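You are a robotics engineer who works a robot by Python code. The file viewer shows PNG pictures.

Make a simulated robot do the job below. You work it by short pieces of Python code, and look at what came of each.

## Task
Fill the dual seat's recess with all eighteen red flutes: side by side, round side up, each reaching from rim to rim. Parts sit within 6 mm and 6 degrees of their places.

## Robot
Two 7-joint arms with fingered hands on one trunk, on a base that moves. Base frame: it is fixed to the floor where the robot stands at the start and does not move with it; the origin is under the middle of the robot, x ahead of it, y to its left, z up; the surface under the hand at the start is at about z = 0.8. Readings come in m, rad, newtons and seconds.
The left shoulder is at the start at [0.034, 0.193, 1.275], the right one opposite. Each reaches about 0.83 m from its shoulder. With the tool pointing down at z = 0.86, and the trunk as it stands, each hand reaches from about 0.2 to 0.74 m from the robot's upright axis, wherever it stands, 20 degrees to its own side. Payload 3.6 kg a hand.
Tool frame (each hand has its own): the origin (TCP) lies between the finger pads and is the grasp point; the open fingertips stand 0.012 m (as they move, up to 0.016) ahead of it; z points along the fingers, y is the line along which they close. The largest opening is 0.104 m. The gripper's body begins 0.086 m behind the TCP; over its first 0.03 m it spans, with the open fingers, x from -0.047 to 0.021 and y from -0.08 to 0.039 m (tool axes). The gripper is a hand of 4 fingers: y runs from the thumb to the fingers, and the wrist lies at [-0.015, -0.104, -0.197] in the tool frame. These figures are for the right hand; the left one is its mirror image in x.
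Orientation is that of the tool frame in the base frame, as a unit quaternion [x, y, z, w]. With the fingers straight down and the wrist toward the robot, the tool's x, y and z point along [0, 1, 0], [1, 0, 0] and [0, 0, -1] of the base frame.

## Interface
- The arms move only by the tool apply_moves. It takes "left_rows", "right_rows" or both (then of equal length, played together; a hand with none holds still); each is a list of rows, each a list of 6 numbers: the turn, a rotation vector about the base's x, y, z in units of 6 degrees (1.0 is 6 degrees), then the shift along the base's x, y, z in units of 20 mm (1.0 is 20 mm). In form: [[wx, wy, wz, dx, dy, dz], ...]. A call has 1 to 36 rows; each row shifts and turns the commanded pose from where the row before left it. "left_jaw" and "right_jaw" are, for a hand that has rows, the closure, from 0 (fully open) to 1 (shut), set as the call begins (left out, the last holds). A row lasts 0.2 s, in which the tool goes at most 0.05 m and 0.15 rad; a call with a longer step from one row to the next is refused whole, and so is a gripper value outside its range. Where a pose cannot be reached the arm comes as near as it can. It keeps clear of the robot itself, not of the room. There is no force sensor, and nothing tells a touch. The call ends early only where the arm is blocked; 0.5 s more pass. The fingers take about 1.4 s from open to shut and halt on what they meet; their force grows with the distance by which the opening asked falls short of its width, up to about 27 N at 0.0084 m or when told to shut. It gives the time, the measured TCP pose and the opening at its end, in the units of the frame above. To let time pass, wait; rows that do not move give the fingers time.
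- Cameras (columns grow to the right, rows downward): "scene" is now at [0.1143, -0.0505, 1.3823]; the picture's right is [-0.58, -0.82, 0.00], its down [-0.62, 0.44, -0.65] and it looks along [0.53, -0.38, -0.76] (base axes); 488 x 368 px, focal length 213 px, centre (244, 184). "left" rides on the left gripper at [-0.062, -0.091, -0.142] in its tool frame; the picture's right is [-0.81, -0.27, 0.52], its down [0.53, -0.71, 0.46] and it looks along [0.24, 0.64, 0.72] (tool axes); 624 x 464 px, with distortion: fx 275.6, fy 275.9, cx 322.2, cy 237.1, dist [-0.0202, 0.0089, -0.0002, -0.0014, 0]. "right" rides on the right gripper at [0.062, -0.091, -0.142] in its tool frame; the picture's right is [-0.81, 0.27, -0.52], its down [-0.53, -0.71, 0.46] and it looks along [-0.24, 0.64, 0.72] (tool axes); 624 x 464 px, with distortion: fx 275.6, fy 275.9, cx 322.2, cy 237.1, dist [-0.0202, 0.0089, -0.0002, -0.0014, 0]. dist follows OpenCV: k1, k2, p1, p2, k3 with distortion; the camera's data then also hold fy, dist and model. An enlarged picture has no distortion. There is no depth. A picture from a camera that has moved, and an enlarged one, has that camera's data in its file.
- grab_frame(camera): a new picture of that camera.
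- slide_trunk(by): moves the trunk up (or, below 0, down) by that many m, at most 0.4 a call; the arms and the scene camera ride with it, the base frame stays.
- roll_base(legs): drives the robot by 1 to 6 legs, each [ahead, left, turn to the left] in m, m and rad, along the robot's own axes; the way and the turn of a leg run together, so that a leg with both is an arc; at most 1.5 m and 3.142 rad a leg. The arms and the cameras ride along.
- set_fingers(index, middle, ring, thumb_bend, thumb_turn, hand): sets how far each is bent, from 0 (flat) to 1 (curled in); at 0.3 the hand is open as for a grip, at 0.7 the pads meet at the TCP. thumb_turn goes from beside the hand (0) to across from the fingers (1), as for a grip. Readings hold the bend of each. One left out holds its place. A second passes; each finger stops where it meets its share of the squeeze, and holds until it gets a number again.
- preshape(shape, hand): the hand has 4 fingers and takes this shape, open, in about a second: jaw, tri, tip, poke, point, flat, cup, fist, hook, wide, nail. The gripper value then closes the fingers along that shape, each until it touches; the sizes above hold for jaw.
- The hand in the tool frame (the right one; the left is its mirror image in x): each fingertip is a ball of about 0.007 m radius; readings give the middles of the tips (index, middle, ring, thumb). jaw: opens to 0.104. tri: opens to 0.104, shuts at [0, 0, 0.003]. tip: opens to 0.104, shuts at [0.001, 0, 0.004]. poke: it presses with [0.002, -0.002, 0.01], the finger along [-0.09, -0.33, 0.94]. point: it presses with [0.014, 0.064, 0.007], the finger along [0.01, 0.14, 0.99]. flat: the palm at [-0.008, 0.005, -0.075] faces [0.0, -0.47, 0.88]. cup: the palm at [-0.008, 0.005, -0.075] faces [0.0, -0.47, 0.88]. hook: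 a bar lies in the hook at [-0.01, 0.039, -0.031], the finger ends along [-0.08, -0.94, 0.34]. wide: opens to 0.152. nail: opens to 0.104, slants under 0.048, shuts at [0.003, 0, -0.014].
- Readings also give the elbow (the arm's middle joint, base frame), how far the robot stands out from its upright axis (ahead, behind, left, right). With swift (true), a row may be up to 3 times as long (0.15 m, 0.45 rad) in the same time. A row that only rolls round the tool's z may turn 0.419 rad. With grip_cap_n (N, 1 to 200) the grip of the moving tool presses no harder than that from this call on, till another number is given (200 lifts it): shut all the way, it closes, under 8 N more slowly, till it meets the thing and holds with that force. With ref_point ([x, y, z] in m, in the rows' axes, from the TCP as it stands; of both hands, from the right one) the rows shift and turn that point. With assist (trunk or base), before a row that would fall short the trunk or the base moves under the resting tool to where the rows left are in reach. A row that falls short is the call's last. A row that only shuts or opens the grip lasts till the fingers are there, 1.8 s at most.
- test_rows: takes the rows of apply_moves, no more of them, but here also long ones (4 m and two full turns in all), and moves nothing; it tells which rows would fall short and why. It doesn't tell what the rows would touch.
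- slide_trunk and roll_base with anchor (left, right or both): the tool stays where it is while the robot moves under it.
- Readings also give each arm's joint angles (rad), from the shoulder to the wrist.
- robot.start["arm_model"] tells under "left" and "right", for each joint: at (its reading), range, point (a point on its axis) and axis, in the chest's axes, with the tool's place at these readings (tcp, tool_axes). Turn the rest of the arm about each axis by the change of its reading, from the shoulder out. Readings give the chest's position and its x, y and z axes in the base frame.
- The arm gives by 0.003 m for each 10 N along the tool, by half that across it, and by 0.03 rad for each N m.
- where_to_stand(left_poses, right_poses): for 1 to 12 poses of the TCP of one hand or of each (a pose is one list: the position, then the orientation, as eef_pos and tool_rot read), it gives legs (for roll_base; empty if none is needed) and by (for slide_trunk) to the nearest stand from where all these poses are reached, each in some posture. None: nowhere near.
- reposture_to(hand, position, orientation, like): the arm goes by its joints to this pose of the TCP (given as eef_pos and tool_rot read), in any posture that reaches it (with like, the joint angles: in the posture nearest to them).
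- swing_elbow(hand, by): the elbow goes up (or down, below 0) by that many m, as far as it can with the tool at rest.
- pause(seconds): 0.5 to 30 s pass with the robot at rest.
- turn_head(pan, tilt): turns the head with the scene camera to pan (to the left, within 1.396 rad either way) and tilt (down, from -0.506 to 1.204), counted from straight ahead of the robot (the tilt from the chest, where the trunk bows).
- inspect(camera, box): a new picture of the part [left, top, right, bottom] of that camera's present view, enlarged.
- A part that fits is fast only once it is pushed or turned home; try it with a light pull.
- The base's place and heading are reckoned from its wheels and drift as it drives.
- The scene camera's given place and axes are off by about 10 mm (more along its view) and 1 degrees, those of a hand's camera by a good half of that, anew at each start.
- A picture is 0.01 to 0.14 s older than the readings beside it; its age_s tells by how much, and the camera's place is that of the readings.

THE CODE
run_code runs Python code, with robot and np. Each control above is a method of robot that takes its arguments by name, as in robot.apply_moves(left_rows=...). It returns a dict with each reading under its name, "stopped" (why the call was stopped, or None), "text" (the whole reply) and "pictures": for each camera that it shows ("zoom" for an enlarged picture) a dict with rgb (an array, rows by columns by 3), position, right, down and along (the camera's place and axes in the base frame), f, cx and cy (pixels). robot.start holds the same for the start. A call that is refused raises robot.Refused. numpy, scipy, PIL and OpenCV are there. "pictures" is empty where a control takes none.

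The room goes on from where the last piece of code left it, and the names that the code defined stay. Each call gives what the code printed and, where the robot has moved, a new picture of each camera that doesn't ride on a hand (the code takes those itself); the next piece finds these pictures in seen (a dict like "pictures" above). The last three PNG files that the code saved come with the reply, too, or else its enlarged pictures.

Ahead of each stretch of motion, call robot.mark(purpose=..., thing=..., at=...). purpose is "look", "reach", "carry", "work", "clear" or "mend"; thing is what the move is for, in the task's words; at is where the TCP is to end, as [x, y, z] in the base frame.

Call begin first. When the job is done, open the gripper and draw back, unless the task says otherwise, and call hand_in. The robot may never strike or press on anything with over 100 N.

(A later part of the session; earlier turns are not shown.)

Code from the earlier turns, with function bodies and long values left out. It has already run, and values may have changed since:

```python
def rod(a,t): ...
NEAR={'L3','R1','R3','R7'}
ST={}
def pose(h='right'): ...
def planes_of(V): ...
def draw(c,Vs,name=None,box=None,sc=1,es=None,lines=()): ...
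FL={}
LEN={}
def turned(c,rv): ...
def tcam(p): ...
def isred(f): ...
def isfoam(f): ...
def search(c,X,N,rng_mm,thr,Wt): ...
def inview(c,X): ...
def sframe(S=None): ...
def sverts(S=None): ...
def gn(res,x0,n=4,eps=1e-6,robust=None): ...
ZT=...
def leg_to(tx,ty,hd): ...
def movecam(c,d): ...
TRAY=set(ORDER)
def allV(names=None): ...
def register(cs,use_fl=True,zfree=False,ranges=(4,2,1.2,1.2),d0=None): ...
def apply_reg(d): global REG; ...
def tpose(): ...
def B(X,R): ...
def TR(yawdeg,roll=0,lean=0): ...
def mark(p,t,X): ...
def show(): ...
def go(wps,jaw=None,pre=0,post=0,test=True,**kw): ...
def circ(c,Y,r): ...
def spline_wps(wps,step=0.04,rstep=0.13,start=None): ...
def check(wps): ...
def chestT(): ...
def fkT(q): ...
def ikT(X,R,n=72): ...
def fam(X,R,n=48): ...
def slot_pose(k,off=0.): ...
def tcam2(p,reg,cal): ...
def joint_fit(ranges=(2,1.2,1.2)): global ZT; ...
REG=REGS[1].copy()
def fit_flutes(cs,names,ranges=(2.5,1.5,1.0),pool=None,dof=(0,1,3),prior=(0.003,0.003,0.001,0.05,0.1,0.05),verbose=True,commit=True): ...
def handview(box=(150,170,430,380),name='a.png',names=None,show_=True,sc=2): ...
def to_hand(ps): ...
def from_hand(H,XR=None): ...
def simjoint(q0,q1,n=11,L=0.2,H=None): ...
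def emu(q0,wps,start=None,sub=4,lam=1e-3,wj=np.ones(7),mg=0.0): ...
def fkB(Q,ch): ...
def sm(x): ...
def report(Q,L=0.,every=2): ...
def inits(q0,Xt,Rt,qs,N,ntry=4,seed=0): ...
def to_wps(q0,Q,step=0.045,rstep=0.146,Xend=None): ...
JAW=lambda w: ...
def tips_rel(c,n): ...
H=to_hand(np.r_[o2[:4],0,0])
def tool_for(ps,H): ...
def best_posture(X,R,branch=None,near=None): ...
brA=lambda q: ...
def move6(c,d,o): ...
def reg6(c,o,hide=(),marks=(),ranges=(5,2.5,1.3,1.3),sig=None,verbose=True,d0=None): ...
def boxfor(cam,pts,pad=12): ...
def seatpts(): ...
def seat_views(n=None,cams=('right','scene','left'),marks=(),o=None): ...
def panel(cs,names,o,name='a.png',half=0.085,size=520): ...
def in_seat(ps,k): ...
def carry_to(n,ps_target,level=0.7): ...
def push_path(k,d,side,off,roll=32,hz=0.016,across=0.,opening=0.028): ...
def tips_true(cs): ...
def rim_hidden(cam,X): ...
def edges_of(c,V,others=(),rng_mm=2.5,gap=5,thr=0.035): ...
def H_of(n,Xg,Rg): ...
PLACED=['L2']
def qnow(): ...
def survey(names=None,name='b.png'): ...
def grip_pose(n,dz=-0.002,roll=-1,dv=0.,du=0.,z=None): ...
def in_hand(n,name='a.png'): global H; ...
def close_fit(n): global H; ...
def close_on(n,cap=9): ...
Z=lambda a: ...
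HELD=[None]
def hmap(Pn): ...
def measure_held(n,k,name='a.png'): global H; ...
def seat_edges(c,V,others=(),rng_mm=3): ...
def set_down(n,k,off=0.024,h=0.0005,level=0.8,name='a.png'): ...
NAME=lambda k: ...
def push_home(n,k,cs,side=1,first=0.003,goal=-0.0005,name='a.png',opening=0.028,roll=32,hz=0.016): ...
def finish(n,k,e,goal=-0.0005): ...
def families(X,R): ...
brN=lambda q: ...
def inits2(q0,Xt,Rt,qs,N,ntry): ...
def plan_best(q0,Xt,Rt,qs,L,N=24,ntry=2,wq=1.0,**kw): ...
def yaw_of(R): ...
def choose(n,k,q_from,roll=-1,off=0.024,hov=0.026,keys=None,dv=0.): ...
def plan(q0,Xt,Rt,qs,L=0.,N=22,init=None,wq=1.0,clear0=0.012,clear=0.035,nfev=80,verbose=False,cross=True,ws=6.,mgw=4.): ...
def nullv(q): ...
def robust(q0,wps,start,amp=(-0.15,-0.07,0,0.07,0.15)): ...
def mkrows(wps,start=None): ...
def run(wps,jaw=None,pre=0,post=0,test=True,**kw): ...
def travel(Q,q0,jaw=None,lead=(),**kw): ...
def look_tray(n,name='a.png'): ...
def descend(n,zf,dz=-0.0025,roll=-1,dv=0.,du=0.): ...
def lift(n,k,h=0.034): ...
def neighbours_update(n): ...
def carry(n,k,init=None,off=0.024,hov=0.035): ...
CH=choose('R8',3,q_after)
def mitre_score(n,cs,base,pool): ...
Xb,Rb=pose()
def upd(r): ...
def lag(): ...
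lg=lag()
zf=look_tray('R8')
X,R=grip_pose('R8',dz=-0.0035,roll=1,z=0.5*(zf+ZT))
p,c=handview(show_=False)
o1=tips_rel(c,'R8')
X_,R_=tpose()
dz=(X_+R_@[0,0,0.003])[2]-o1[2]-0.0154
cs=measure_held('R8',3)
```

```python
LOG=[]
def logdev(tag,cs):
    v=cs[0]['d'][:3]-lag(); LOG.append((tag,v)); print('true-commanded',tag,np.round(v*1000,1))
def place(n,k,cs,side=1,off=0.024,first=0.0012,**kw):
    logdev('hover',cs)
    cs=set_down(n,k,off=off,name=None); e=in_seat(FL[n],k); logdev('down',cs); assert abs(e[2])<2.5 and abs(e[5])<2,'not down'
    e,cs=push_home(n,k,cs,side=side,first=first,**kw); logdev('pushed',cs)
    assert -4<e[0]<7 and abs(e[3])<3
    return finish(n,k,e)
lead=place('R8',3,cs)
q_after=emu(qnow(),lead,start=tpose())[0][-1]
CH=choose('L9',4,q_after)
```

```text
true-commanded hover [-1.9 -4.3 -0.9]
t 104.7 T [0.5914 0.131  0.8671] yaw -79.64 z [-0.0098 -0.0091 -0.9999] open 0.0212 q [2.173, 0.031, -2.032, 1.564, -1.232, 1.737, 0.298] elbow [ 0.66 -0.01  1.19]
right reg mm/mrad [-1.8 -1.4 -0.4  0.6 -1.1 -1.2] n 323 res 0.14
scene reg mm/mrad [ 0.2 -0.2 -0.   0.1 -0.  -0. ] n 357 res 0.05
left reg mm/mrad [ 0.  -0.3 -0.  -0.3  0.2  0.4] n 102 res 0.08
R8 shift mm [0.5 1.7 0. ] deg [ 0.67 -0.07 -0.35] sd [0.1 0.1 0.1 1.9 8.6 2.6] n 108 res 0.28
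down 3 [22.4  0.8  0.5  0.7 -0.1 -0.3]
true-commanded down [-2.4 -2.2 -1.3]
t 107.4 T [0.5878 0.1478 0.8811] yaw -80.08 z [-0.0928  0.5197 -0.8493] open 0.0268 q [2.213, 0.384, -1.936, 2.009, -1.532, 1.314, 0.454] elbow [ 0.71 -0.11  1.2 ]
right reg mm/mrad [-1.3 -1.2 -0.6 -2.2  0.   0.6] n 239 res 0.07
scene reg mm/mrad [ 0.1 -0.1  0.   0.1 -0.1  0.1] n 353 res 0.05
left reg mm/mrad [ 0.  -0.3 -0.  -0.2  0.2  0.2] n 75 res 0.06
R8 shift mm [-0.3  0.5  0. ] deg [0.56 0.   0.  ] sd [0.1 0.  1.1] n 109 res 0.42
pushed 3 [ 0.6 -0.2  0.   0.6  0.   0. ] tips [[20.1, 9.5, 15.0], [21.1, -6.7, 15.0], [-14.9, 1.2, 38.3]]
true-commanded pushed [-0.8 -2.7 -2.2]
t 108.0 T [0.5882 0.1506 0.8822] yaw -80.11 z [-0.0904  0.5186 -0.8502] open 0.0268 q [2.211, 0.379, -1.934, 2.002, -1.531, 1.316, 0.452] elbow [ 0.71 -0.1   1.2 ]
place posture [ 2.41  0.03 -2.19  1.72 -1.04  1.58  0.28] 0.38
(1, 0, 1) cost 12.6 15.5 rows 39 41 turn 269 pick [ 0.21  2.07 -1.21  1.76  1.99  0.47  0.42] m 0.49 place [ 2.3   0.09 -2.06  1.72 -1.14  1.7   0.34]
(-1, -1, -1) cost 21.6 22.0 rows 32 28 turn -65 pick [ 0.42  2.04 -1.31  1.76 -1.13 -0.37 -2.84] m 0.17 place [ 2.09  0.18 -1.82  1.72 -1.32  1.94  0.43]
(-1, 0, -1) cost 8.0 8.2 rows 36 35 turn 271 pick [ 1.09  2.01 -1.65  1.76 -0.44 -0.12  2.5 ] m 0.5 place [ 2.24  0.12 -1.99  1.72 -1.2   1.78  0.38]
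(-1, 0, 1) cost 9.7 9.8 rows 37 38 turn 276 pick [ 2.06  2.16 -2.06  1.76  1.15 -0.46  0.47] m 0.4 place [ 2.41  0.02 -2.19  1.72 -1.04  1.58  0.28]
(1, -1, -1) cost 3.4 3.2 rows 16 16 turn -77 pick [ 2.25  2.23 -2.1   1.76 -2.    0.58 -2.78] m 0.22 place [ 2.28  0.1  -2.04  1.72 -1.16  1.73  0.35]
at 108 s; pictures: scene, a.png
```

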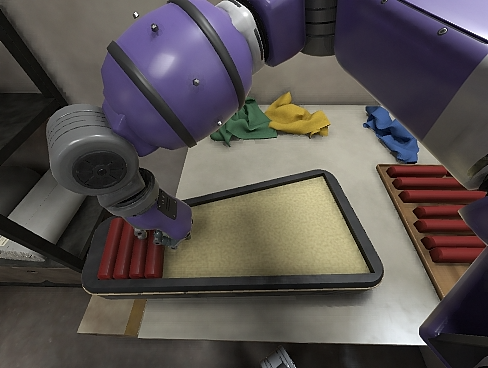

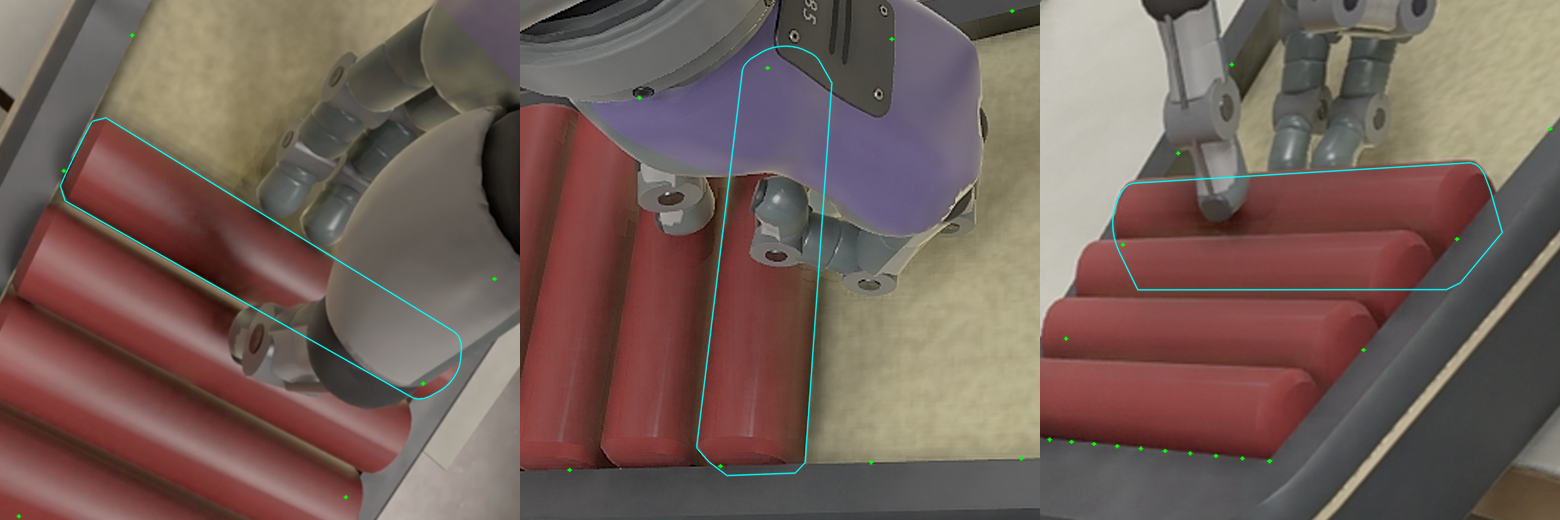

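```python
def finish(n,k,e,goal=-0.0005):
    X_,R_=tpose(); o,ds,ns=sframe(); rest=e[0]/1000-goal; lead=[]
    if e[0]>1.4: run([(X_-ds*rest,R_)]); FL[n]=slot_pose(k,goal)
    PLACED.append(n); HELD[0]=None
    P_,R_=tpose(); mark('clear',NAME(k),P_+ds*0.014+[0,0,0.022])
    return [(P_+ds*0.005+[0,0,0.005],R_),(P_+ds*0.012+[0,0,0.02],R_)]
report(CH[0][3],0,3)
mark('reach',NAME(4),grip_pose('L9')[0])
travel(CH[0][3],q_after,lead=lead,jaw=None)
survey(); zf=look_tray('L9'); print(ST['right_opening'])
```

```text
0 [0.603 0.118 0.905] yaw -77 z [-0.11  0.46 -0.88] clr 0.02 q [ 2.27  0.46 -1.93  2.06 -1.47  1.39  0.36] el [ 0.72 -0.13  1.22]
3 [0.647 0.044 0.913] yaw -67 z [-0.14  0.31 -0.94] clr 0.038 q [ 2.35  0.64 -2.01  2.14 -1.48  1.52  0.07] el [ 0.72 -0.19  1.23]
6 [ 0.693 -0.034  0.918] yaw -57 z [-0.16  0.22 -0.96] clr 0.042 q [ 2.43  0.89 -2.12  2.25 -1.62  1.6  -0.24] el [ 0.72 -0.27  1.23]
9 [ 0.736 -0.113  0.917] yaw -48 z [-0.15  0.16 -0.97] clr 0.041 q [ 2.52  1.2  -2.23  2.31 -1.84  1.64 -0.62] el [ 0.68 -0.36  1.21]
12 [ 0.771 -0.19   0.912] yaw -39 z [-0.12  0.1  -0.99] clr 0.036 q [ 2.59  1.53 -2.28  2.32 -2.11  1.66 -1.06] el [ 0.63 -0.43  1.17]
15 [ 0.792 -0.265  0.897] yaw -29 z [-0.04  0.05 -1.  ] clr 0.057 q [ 2.55  1.87 -2.23  2.32 -2.39  1.54 -1.51] el [ 0.55 -0.48  1.12]
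18 [ 0.801 -0.341  0.878] yaw -17 z [ 0.03  0.01 -1.  ] clr 0.052 q [ 2.44  2.16 -2.13  2.24 -2.5   1.2  -1.93] el [ 0.46 -0.5   1.1 ]
21 [ 0.806 -0.418  0.862] yaw -6 z [ 0.05  0.   -1.  ] clr 0.014 q [ 2.3   2.27 -2.03  2.01 -2.27  0.81 -2.41] el [ 0.42 -0.51  1.11]
23 [ 0.81  -0.468  0.849] yaw 0 z [ 0.02 -0.   -1.  ] clr 0.001 q [ 2.21  2.24 -2.    1.8  -1.95  0.64 -2.8 ] el [ 0.43 -0.51  1.13]
rows 18 emu err 0.0001 end [ 2.23  2.25 -2.01  1.8  -1.96  0.66 -2.81]
t 112.2 T [ 0.8076 -0.4701  0.8494] yaw -0.11 z [ 0.0189 -0.0007 -0.9998] open 0.0268 q [2.105, 2.224, -1.974, 1.799, -1.925, 0.574, -2.772] elbow [ 0.43 -0.51  1.15]
seat check [ 0.2 -0.2 -0.   0.2 -0.1  0. ] {0: [-0.1, -0.4, 0.5], 1: [-0.1, -0.2, 0.1], 2: [-0.2, 0.3, 0.5], 3: [-0.4, -0.2, 0.2]}
L9 shift mm [ 0.4  0.1 -1.2] deg [-0.35  0.    0.  ] sd [0.1 0.1 0.3 2. ] n 63 res 0.32
tips (along, across, over the round centre) mm [[-5.7, 19.5, 24.4], [10.5, 20.3, 24.9], [2.4, -22.5, 24.9]]
L8 spacing -40.3 yaw -0.1
0.0268
at 112 s; pictures: scene, b.png, a.png
```

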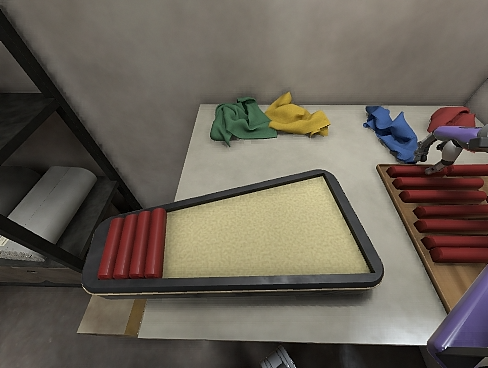

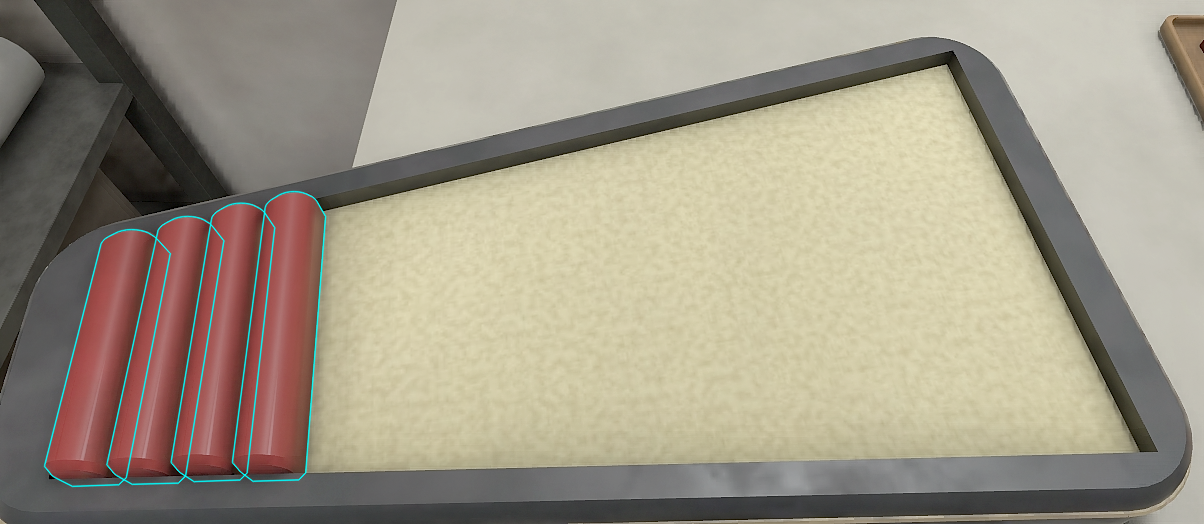

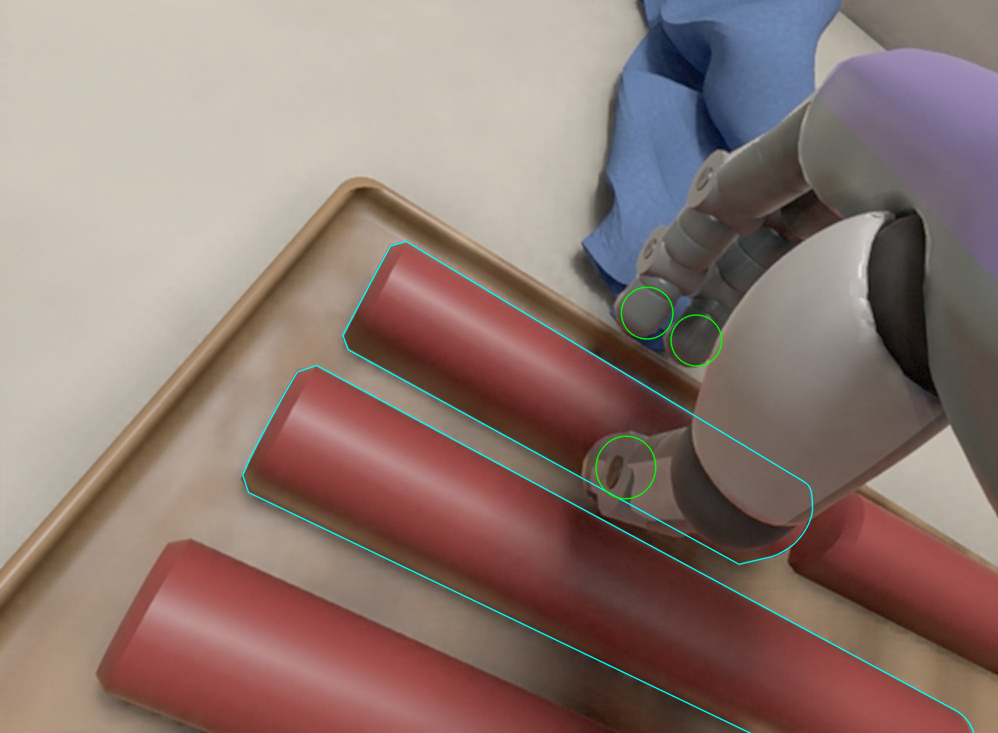

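```python
def descend(n,zf,dz=-0.0035,roll=-1,dv=0.,du=0.,jaw=None):
    X,R=grip_pose(n,dz=dz,roll=roll,z=0.5*(zf+ZT),dv=dv,du=du); X=X-0.5*lag(); z0=tpose()[0][2]-X[2]
    run([(X+[0,0,h],R) for h in (0.018,0.011,0.005,0) if h<z0-0.002],jaw=jaw)
    p,c=handview(show_=False); fit_flutes([c],[n],ranges=(4,2),pool=list(TRAY),verbose=False); o1=tips_rel(c,n); FL[n]=o1[:4].copy()
    X_,R_=tpose(); dz=(X_+R_@[0,0,0.003])[2]-o1[2]-0.0154; print('dz',round(dz*1000,1),'lag',np.round(lag()*1000,1)); return dz
BIAS=np.array([0.002,0.002,0])
def carry(n,k,init=None,off=0.024,hov=0.035):
    Xp_,Rp_=tool_for(slot_pose(k,off),H); Xp_=Xp_+[0,0,hov]+BIAS; Rp_=Z(-1.0)@Rp_; qsP=best_posture(Xp_,Rp_,brN if n in NEAR else brA); q0=qnow()
    out=[plan(q0,Xp_,Rp_,qsP,L=LEN[n],N=len(init),init=init,clear0=-0.006,clear=0.028,wq=1.5)] if init is not None else []
    if not out: out=[plan_best(q0,Xp_,Rp_,qsP,LEN[n],clear0=-0.006,clear=0.028,wq=1.5)]
    print('carry cost',round(out[0][3],1)); travel(out[0][0],q0)
dz=descend('L9',zf,roll=2,dv=-0.001)
assert dz<-0.001
close_on('L9'); neighbours_update('L9'); lift('L9',4)
carry('L9',4,CH[0][4]); cs=measure_held('L9',4)
```

```text
t 113.5 T [ 0.8111 -0.4675  0.8217] yaw -0.04 z [-0.0344 -0.0009 -0.9994] open 0.0268 q [2.138, 2.154, -2.072, 1.726, -1.925, 0.56, -2.761] elbow [ 0.45 -0.51  1.14]
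L9 shift mm [ 0.4  0.1 -0.9] deg [-0.32  0.    0.  ] sd [0.1 0.1 0.2 1.8] n 56 res 0.25
tips (along, across, over the round centre) mm [[-8.1, 21.8, -3.4], [8.8, 22.0, -3.4], [0.0, -20.1, -0.7]]
dz -1.7 lag [-1.   0.3 -0. ]
t 114.6 T [ 0.8111 -0.4676  0.8213] yaw -0.04 z [-0.0372 -0.0015 -0.9993] open 0.0226 q [2.138, 2.154, -2.072, 1.726, -1.925, 0.562, -2.761] elbow [ 0.45 -0.51  1.14]
L9 shift mm [-0.6 -0.1  1.6] deg [0.71 0.   0.  ] sd [0.1 0.1 0.1 1.6] n 65 res 0.2
tips (along, across, over the round centre) mm [[-9.4, 17.5, -5.6], [8.6, 16.7, -4.6], [-0.0, -18.6, -3.3]]
L8 shift mm [1.4 0.7 0. ] deg [1.41 0.   0.  ] sd [0.1 0.1 1. ] n 66 res 0.48
t 115.7 T [ 0.8107 -0.4688  0.8539] yaw -0.04 z [-0.0372 -0.0015 -0.9993] open 0.0221 q [2.075, 2.192, -1.916, 1.782, -1.852, 0.649, -2.805] elbow [ 0.44 -0.51  1.15]
L9 shift mm [-0.1 -1.   1.8] deg [-0.52 -1.52  0.4 ] sd [ 0.1  0.1  0.3  4.1 12.9  7.2] n 76 res 0.19
in hand [-0.001   0.0009  0.0129] opening 0.0221
carry cost 3.4
rows 16 emu err 0.0 end [ 2.27  0.14 -2.    1.73 -1.19  1.74  0.35]
t 119.5 T [0.5943 0.1062 0.9015] yaw -79.99 z [-0.0055  0.0047 -1.    ] open 0.0217 q [2.255, 0.129, -1.991, 1.721, -1.197, 1.752, 0.358] elbow [ 0.68 -0.03  1.21]
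right reg mm/mrad [-1.2 -1.1 -0.1 -0.1 -0.1 -1.8] n 324 res 0.16
scene reg mm/mrad [ 0.1 -0.1 -0.   0.1 -0.1  0.1] n 337 res 0.04
left reg mm/mrad [ 0.1 -0.3 -0.  -0.2  0.2  0.3] n 76 res 0.07
L9 shift mm [ 0.5  1.7 -1.6] deg [ 1.26 -0.17 -0.06] sd [0.1 0.1 0.1 1.4 7.3 1.5] n 175 res 0.41
slot 4 [21.2  0.9 35.4  0.5  0.1  0.2]
at 119 s; pictures: scene, b.png, a.png
```

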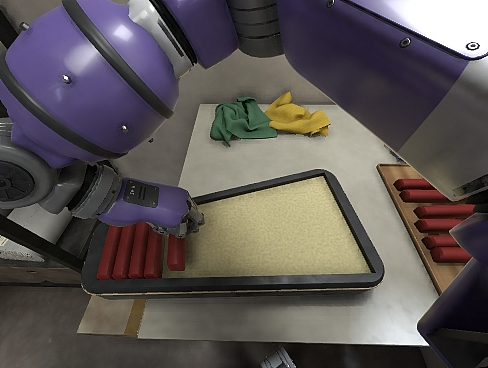

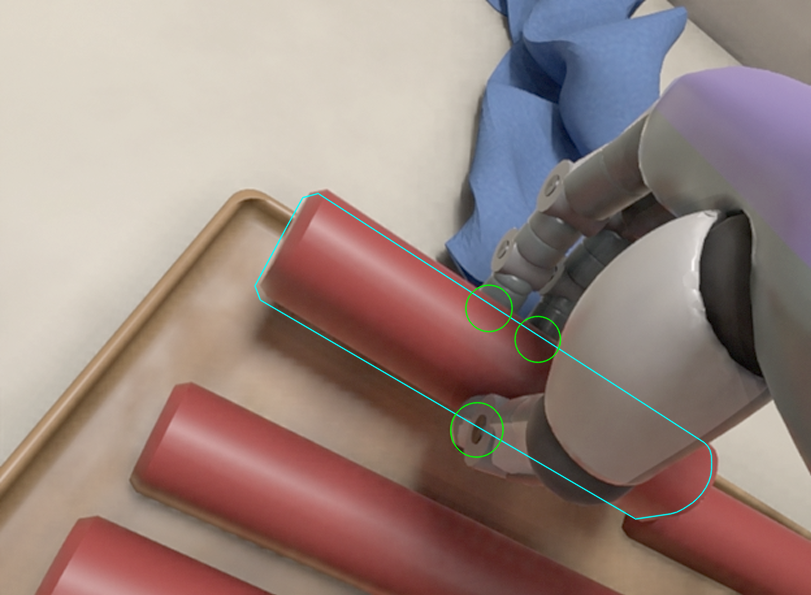

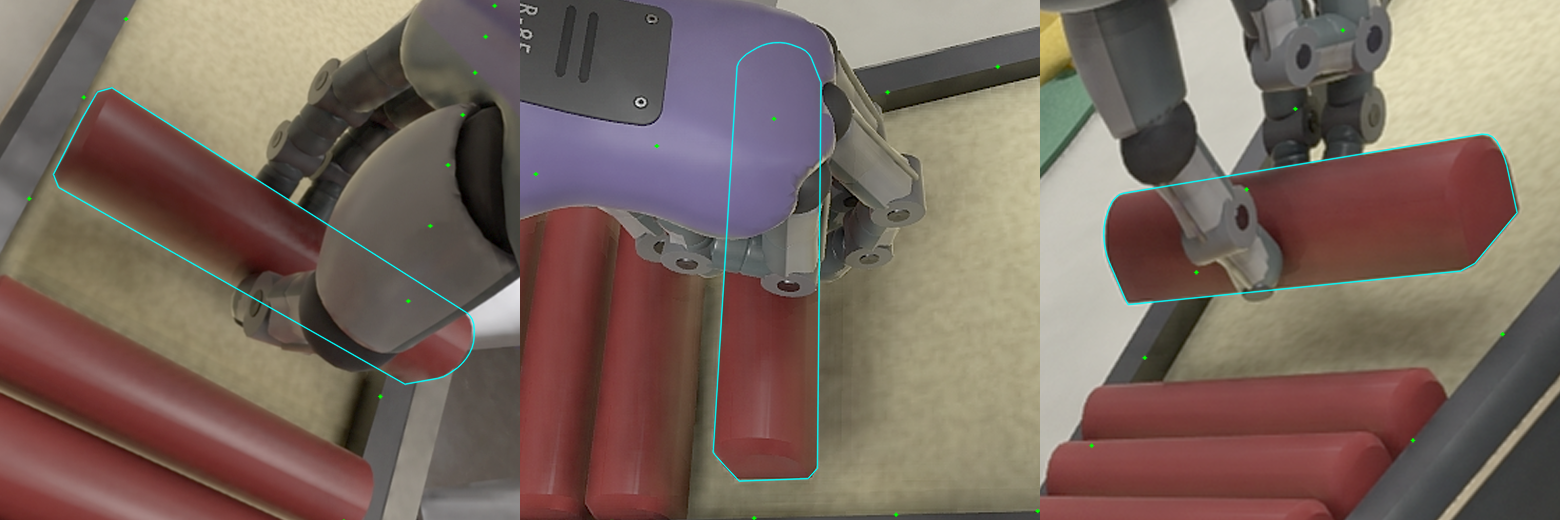

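```python
lead=place('L9',4,cs,first=0.0003)
q_after=emu(qnow(),lead,start=tpose())[0][-1]
CH=choose('R6',5,q_after)
mark('reach',NAME(5),grip_pose('R6')[0])
travel(CH[0][3],q_after,lead=lead)
survey(name=None); zf=look_tray('R6',name='b.png')
```

```text
true-commanded hover [-1.5 -1.7  0.3]
t 120.7 T [0.5941 0.1044 0.866 ] yaw -80.67 z [-0.0096  0.0119 -0.9999] open 0.0217 q [2.189, 0.122, -2.032, 1.7, -1.253, 1.702, 0.365] elbow [ 0.68 -0.03  1.19]
right reg mm/mrad [-0.8 -2.1 -1.  -0.7  0.2 -0.6] n 315 res 0.17
scene reg mm/mrad [ 0.1 -0.2  0.   0.1 -0.1  0.1] n 327 res 0.05
left reg mm/mrad [ 0.1 -0.3 -0.  -0.2  0.3  0.2] n 67 res 0.09
L9 shift mm [0.4 1.  0.4] deg [-0.06  0.46 -0.13] sd [ 0.1  0.2  0.1  1.8 10.5  2.6] n 112 res 0.37
down 4 [23.1  0.6  0.9 -0.1  0.5 -0.1]
true-commanded down [-1.2 -1.4 -1.2]
t 123.2 T [0.5906 0.124  0.8822] yaw -80.01 z [-0.0965  0.5187 -0.8495] open 0.027 q [2.243, 0.457, -1.957, 2.098, -1.543, 1.304, 0.464] elbow [ 0.72 -0.13  1.21]
right reg mm/mrad [-0.  -1.1  0.1  0.5 -2.1 -7. ] n 208 res 0.3
scene reg mm/mrad [ 0.1 -0.1 -0.   0.1 -0.1  0.2] n 337 res 0.05
left reg mm/mrad [ 0.  -0.2 -0.  -0.1  0.2  0.2] n 67 res 0.08
L9 shift mm [-0.2  0.4  0. ] deg [0.19 0.   0.  ] sd [0.1 0.  0.9] n 119 res 0.44
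pushed 4 [-0.1 -0.2  0.   0.2  0.   0. ] tips [[19.5, 11.2, 16.5], [19.7, -7.0, 16.6], [-15.8, 2.2, 40.0]]
true-commanded pushed [ 1.2 -1.1 -0.3]
place posture [ 2.43  0.11 -2.18  1.83 -1.07  1.58  0.32] 0.39
(1, 0, 1) cost 10.5 15.7 rows 36 41 turn 273 pick [ 0.87  1.79 -2.37  1.08  1.41  0.99  1.04] m 0.2 place [ 2.17  0.24 -1.89  1.83 -1.27  1.86  0.44]
(-1, -1, -1) cost 7.1 10.5 rows 21 25 turn -79 pick [ 1.43  1.99 -2.44  1.08 -2.29 -0.73 -1.94] m 0.13 place [ 2.08  0.26 -1.79  1.83 -1.33  1.95  0.47]
(1, 0, -1) cost 9.3 9.0 rows 36 35 turn 268 pick [ 2.04  2.3  -2.16  1.08 -0.51  0.65  1.94] m 0.27 place [ 2.3   0.18 -2.04  1.83 -1.18  1.72  0.39]
(-1, 0, 1) cost 14.9 13.2 rows 43 43 turn 275 pick [ 2.4   2.42 -1.9   1.08  1.92 -0.88 -0.91] m 0.14 place [ 2.46  0.09 -2.21  1.83 -1.05  1.55  0.3 ]
rows 23 emu err 0.0 end [ 1.27  2.02 -2.33  1.13 -2.25 -0.76 -1.94]
t 128.3 T [ 0.6912 -0.6838  0.8474] yaw 0.22 z [ 0.0144  0.0072 -0.9999] open 0.027 q [1.351, 2.023, -2.358, 1.1, -2.332, -0.745, -1.895] elbow [ 0.5  -0.5   1.23]
seat check [ 0.  -0.2 -0.   0.1 -0.1  0. ] {0: [-0.1, -0.4, 0.5], 1: [-0.1, -0.3, 0.1], 2: [-0.2, 0.3, 0.6], 3: [-0.3, -0.4, 0.3], 4: [-0.4, 0.2, 0.5]}
R6 shift mm [ 0.8  0.1 -1.4] deg [-0.08  0.    0.  ] sd [0.2 0.1 0.3 2.6] n 45 res 0.07
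tips (along, across, over the round centre) mm [[-10.0, 21.3, 22.9], [8.2, 21.3, 22.8], [-1.1, -21.1, 23.5]]
R5 spacing -30.1 yaw 3.7
R7 spacing 30.6 yaw 177.8
at 128 s; pictures: scene, a.png, b.png
```

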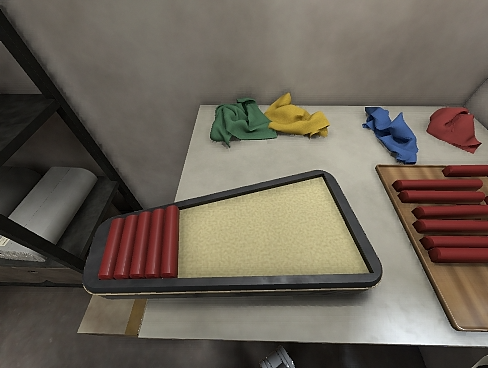

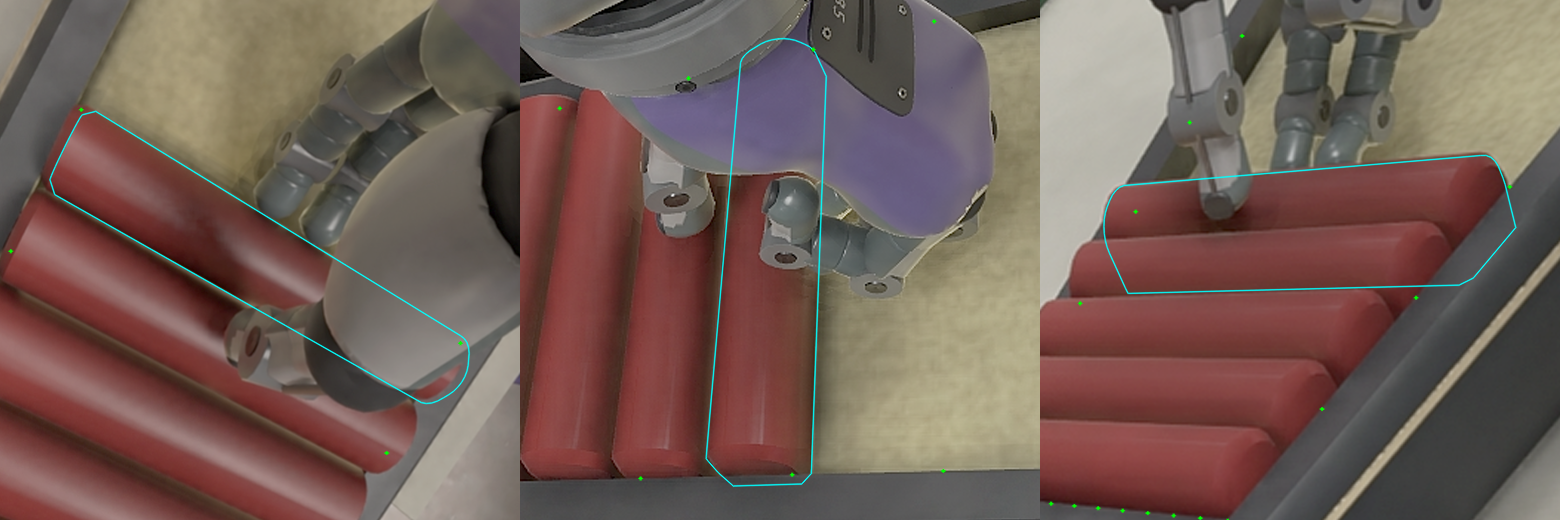

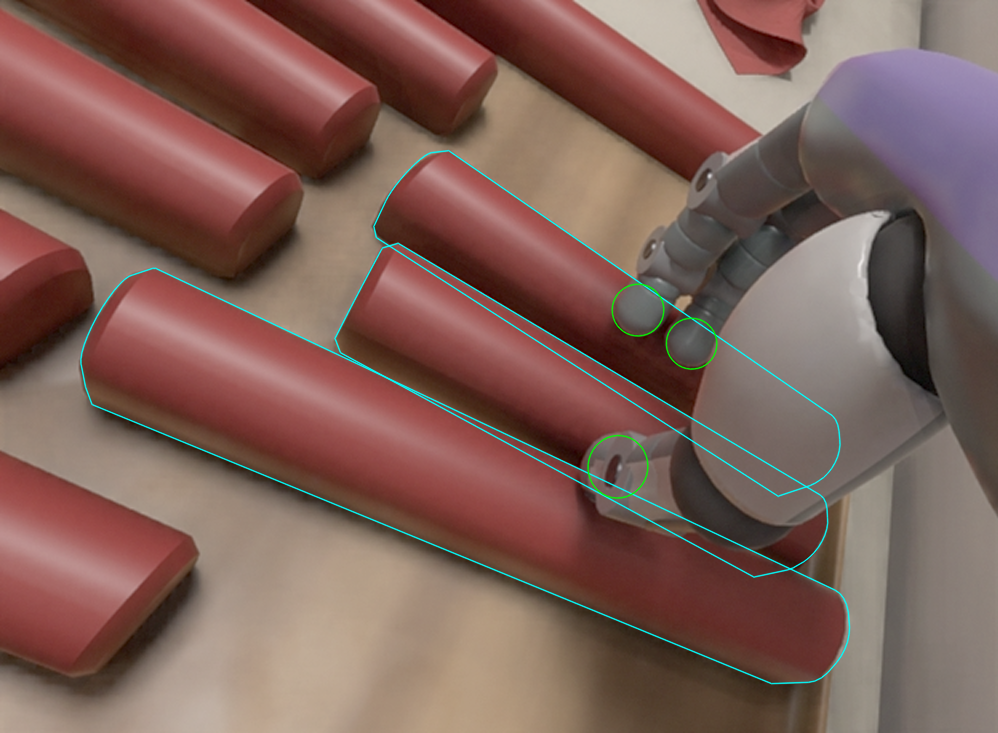

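```python
def spread(n,zf,S=0.030,roll=-1,wide=0.040):
    half=S/2-0.0005; dz=np.sqrt(0.0202**2-half**2)+0.001
    X,R=grip_pose(n,dz=dz,roll=roll,z=zf); X=X-0.5*lag()
    run([(X+[0,0,0.005],R),(X,R)],jaw=JAW(2*half-0.0148))
    p,c=handview(show_=False); tips_rel(c,n); print('lag',np.round(lag()*1000,1))
    upd(robot.apply_moves(right_rows=[[0.]*6],right_jaw=JAW(wide))); show()
spread('R6',zf)
FL['R5'][0]-=0.013; FL['R7'][0]+=0.014
zf=look_tray('R6')
```

```text
t 129.2 T [ 0.6908 -0.6841  0.8407] yaw 0.05 z [ 0.015  -0.0028 -0.9999] open 0.0151 q [1.379, 2.012, -2.382, 1.096, -2.32, -0.726, -1.916] elbow [ 0.5  -0.5   1.23]
R6 shift mm [ 0.5 -0.7  0.6] deg [-0.17  0.    0.  ] sd [0.1 0.1 0.2 2.3] n 51 res 0.23
tips (along, across, over the round centre) mm [[-9.9, 12.5, 15.4], [7.5, 13.9, 15.0], [-0.1, -13.3, 16.8]]
lag [-0.5 -0.1  0.1]
t 130.2 T [ 0.6909 -0.6841  0.8409] yaw 0.05 z [ 0.015  -0.0028 -0.9999] open 0.0397 q [1.379, 2.012, -2.381, 1.096, -2.32, -0.726, -1.916] elbow [ 0.5  -0.5   1.23]
R6 shift mm [-0.8 -0.1  1.3] deg [0.07 0.   0.  ] sd [0.2 0.1 0.3 2.3] n 53 res 0.13
tips (along, across, over the round centre) mm [[-10.6, 26.8, 15.1], [8.0, 27.4, 15.5], [-1.0, -27.7, 15.7]]
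R5 spacing -41.8 yaw 1.1
R7 spacing 37.8 yaw 180.6
at 130 s; pictures: scene, a.png
```

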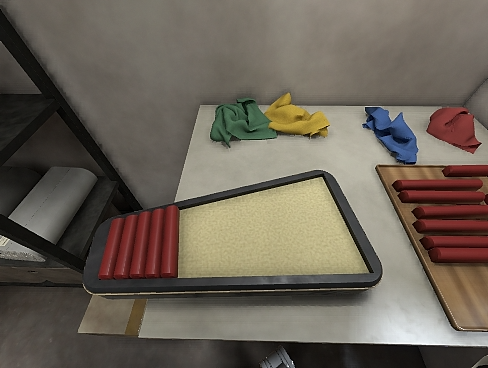

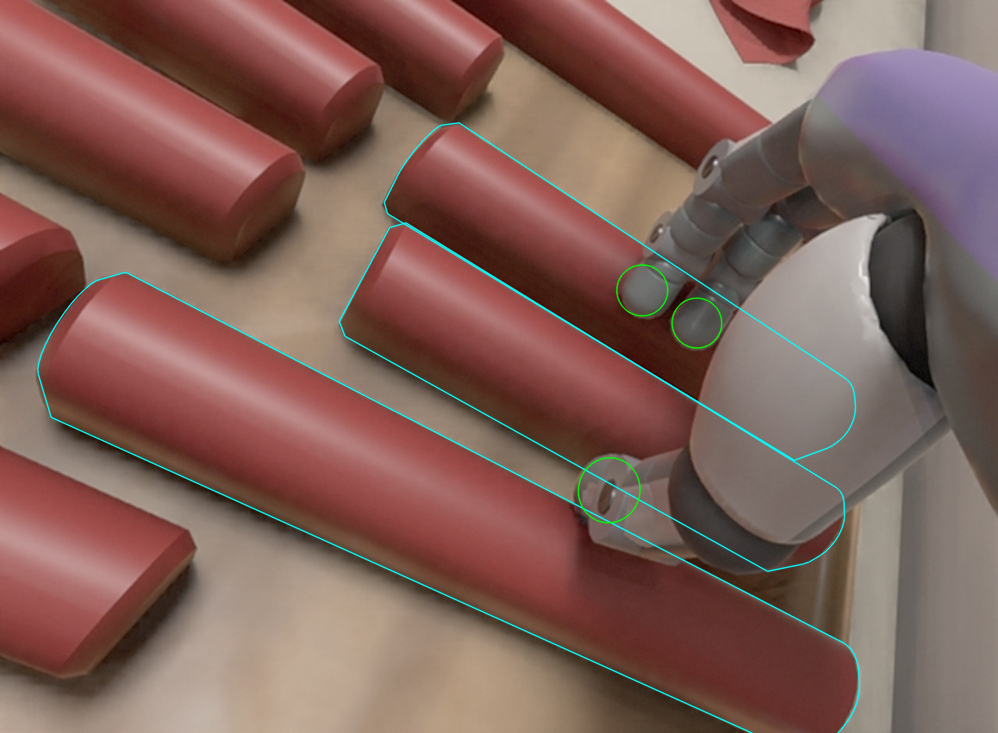

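```python
def descend_curve(n,zf,pts,roll=-1,jaw=None):
    """pts: (shift toward the far side, height of the tips over the round centre), in m"""
    lg=0.5*lag(); w=[]
    for dv,dz in pts:
        X,R=grip_pose(n,dz=dz,roll=roll,z=0.5*(zf+ZT),dv=-dv); w.append((X-lg,R))
    run(w,jaw=jaw)
    p,c=handview(show_=False); fit_flutes([c],[n],ranges=(6,4,2),pool=list(TRAY),verbose=False); o1=tips_rel(c,n); FL[n]=o1[:4].copy()
    X_,R_=tpose(); dz=(X_+R_@[0,0,0.003])[2]-o1[2]-0.0154; print('dz',round(dz*1000,1),'lag',np.round(lag()*1000,1)); return dz
dz=descend_curve('R6',zf,[(0,0.0095),(0.003,0.0085),(0.003,0.008),(0.0003,0.003),(-0.0003,-0.0035)],jaw=JAW(0.028))
assert dz<-0.001
close_on('R6'); neighbours_update('R6'); lift('R6',5)
carry('R6',5,CH[0][4]); cs=measure_held('R6',5)
```

```text
t 131.8 T [ 0.6921 -0.6847  0.8218] yaw 0.05 z [ 0.015  -0.0028 -0.9999] open 0.0258 q [1.466, 1.976, -2.477, 1.056, -2.288, -0.728, -1.943] elbow [ 0.5  -0.5   1.21]
R6 shift mm [ 0.3 -0.  -0.4] deg [-0.11  0.    0.  ] sd [0.1 0.1 0.1 1.3] n 75 res 0.28
tips (along, across, over the round centre) mm [[-10.0, 23.3, -4.5], [8.2, 24.4, -4.4], [1.0, -21.1, -4.6]]
dz -3.1 lag [-1.6 -0.3  0.1]
t 132.7 T [ 0.6923 -0.6848  0.8221] yaw 0.05 z [ 0.0177 -0.0023 -0.9998] open 0.0217 q [1.468, 1.974, -2.478, 1.052, -2.288, -0.73, -1.941] elbow [ 0.5  -0.5   1.21]
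R6 shift mm [-0. -0.  0.] deg [0.01 0.   0.  ] sd [0.1 0.1 0.1 1.3] n 71 res 0.27
tips (along, across, over the round centre) mm [[-9.4, 19.2, -3.2], [8.0, 19.3, -3.3], [0.1, -17.9, -3.3]]
R5 shift mm [-2.   0.6  0. ] deg [-1.56  0.    0.  ] sd [0.  0.1 0.8] n 73 res 0.31
R7 shift mm [4.9 1.6 0. ] deg [8.12 0.   0.  ] sd [0.2 0.1 4.8] n 47 res 0.42
t 133.8 T [ 0.6903 -0.6846  0.856 ] yaw -0.11 z [ 0.0177 -0.0023 -0.9998] open 0.0213 q [1.306, 2.04, -2.32, 1.124, -2.323, -0.738, -1.904] elbow [ 0.5  -0.5   1.24]
R6 shift mm [-0.5 -0.2  2.5] deg [ 0.5  -0.07 -0.96] sd [ 0.2  0.1  0.4  5.1 16.7  7.7] n 66 res 0.21
in hand [-0.0001 -0.0019  0.013 ] opening 0.0213
carry cost 10.3
rows 25 emu err 0.0001 end [ 2.04  0.26 -1.78  1.82 -1.36  1.97  0.48]
t 139.3 T [0.5972 0.0766 0.8987] yaw -80.44 z [ 0.0208 -0.0149 -0.9997] open 0.021 q [2.243, 0.204, -1.976, 1.836, -1.23, 1.782, 0.433] elbow [ 0.69 -0.05  1.2 ]
right reg mm/mrad [-0.6 -3.2 -0.7 -1.2  0.4 -0.9] n 312 res 0.21
scene reg mm/mrad [ 0.2 -0.2 -0.   0.  -0.1  0. ] n 314 res 0.05
left reg mm/mrad [-0.  -0.4 -0.  -0.2  0.3  0.2] n 65 res 0.09
R6 shift mm [ 0.2  1.9 -0.8] deg [ 0.02 -2.03  0.5 ] sd [0.1 0.1 0.1 1.4 8.2 1.5] n 168 res 0.32
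slot 5 [24.2 -0.1 32.7 -0.6 -2.1  0.7]
at 139 s; pictures: scene, b.png, a.png
```

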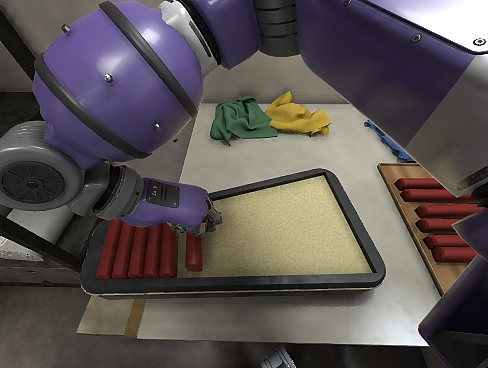

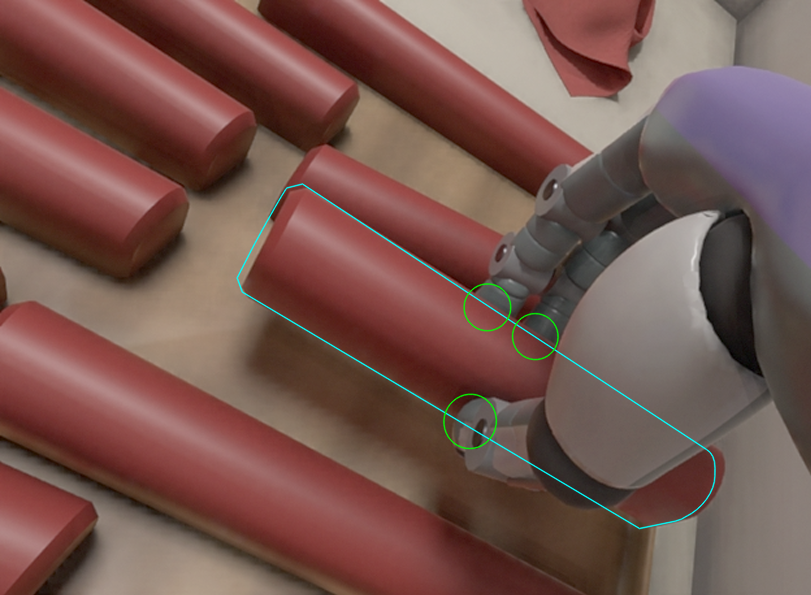

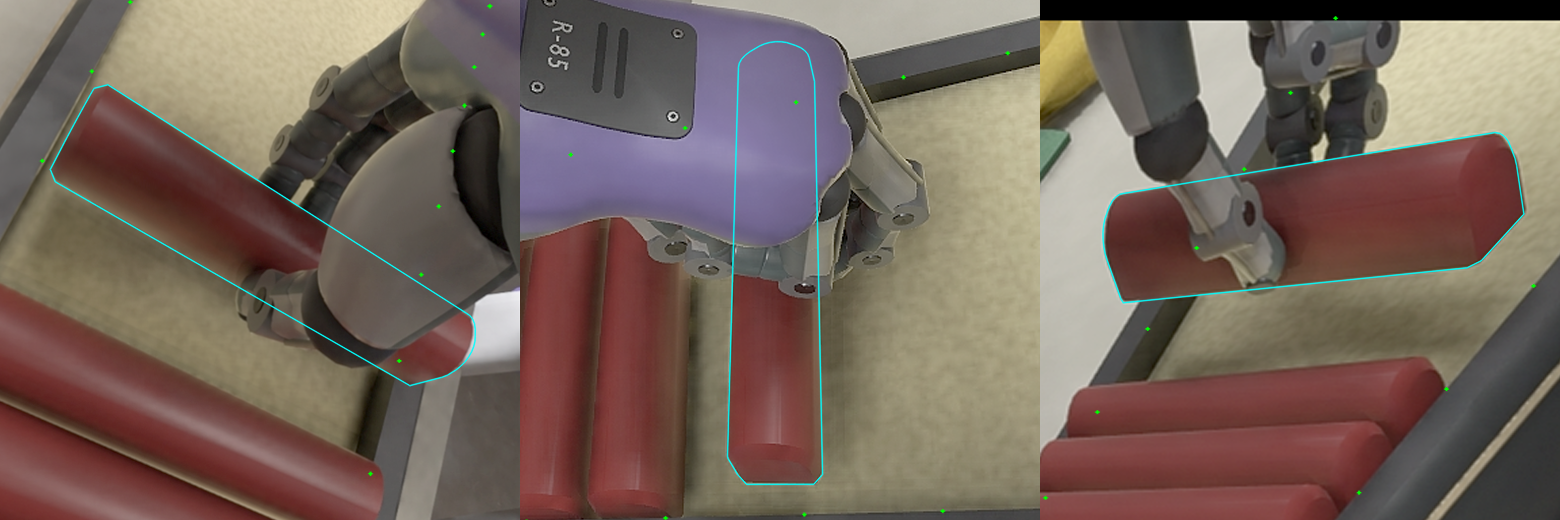

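```python
lead=place('R6',5,cs,first=0.0003)
q_after=emu(qnow(),lead,start=tpose())[0][-1]
print(FL['R7'])
CH=choose('R7',6,q_after,off=0.028)
```

```text
true-commanded hover [-2.  -3.3 -1.4]
t 140.4 T [0.5983 0.0783 0.8685] yaw -79.98 z [ 0.0196 -0.0464 -0.9987] open 0.021 q [2.176, 0.168, -2.019, 1.773, -1.278, 1.772, 0.408] elbow [ 0.69 -0.04  1.18]
right reg mm/mrad [-0.5 -1.3 -1.2  0.6 -1.3  0.2] n 311 res 0.2
scene reg mm/mrad [ 0.2 -0.2 -0.   0.  -0.1 -0. ] n 306 res 0.04
left reg mm/mrad [ 0.1 -0.1  0.  -0.2  0.1  0.3] n 59 res 0.12
R6 shift mm [ 1.9 -0.   0.8] deg [-0.16  0.23  0.42] sd [0.1 0.1 0.1 1.8 9.6 2.2] n 113 res 0.41
down 5 [24.3  1.8  1.3 -0.2  0.2  0.4]
true-commanded down [-0.8 -0.5  0.2]
t 143.0 T [0.5941 0.0976 0.8818] yaw -80.14 z [-0.0896  0.5222 -0.8481] open 0.027 q [2.208, 0.555, -1.927, 2.183, -1.595, 1.351, 0.471] elbow [ 0.73 -0.16  1.19]
right reg mm/mrad [-0.7 -1.4 -0.7 -0.5  1.9  1. ] n 227 res 0.13
scene reg mm/mrad [ 0.1 -0.1 -0.   0.  -0.1  0.1] n 307 res 0.05
left reg mm/mrad [ 0.1 -0.3 -0.  -0.1  0.2  0.1] n 67 res 0.08
R6 shift mm [0.9 0.2 0. ] deg [-0.97  0.    0.  ] sd [0.1 0.  0.9] n 117 res 0.47
pushed 5 [ 0.2  1.   0.  -1.   0.   0. ] tips [[20.2, 7.8, 15.3], [20.6, -10.2, 15.6], [-15.5, -1.4, 38.3]]
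true-commanded pushed [-1.5 -0.7 -0.6]
[ 0.745  -0.6801  0.807   3.2933]
place posture [ 2.6   0.96 -2.45  2.41  1.11 -0.43  0.48] 0.1
(1, 0, 1) cost 9.5 5.5 rows 35 21 turn 88 pick [ 1.    1.68 -2.46  0.79  1.26  1.05  1.2 ] m 0.11 place [ 2.54  1.   -2.38  2.42  1.14 -0.48  0.43]
(-1, -1, -1) cost 6.3 13.2 rows 20 40 turn -258 pick [ 1.4   1.78 -2.57  0.8  -2.2  -0.94 -1.88] m 0.0 place [ 2.54  0.99 -2.39  2.42  1.14 -0.48  0.44]
(1, 0, -1) cost 8.2 6.2 rows 34 23 turn 86 pick [ 2.36  2.16 -2.09  0.79 -0.84  0.91  1.94] m 0.4 place [ 2.55  0.99 -2.4   2.42  1.13 -0.47  0.44]
(-1, 0, 1) cost 13.6 5.1 rows 43 19 turn 85 pick [ 2.47  2.19 -2.01  0.79  2.1  -0.97 -1.15] m 0.37 place [ 2.29  1.09 -2.09  2.41  1.2  -0.64  0.31]
at 143 s; pictures: scene, a.png
```

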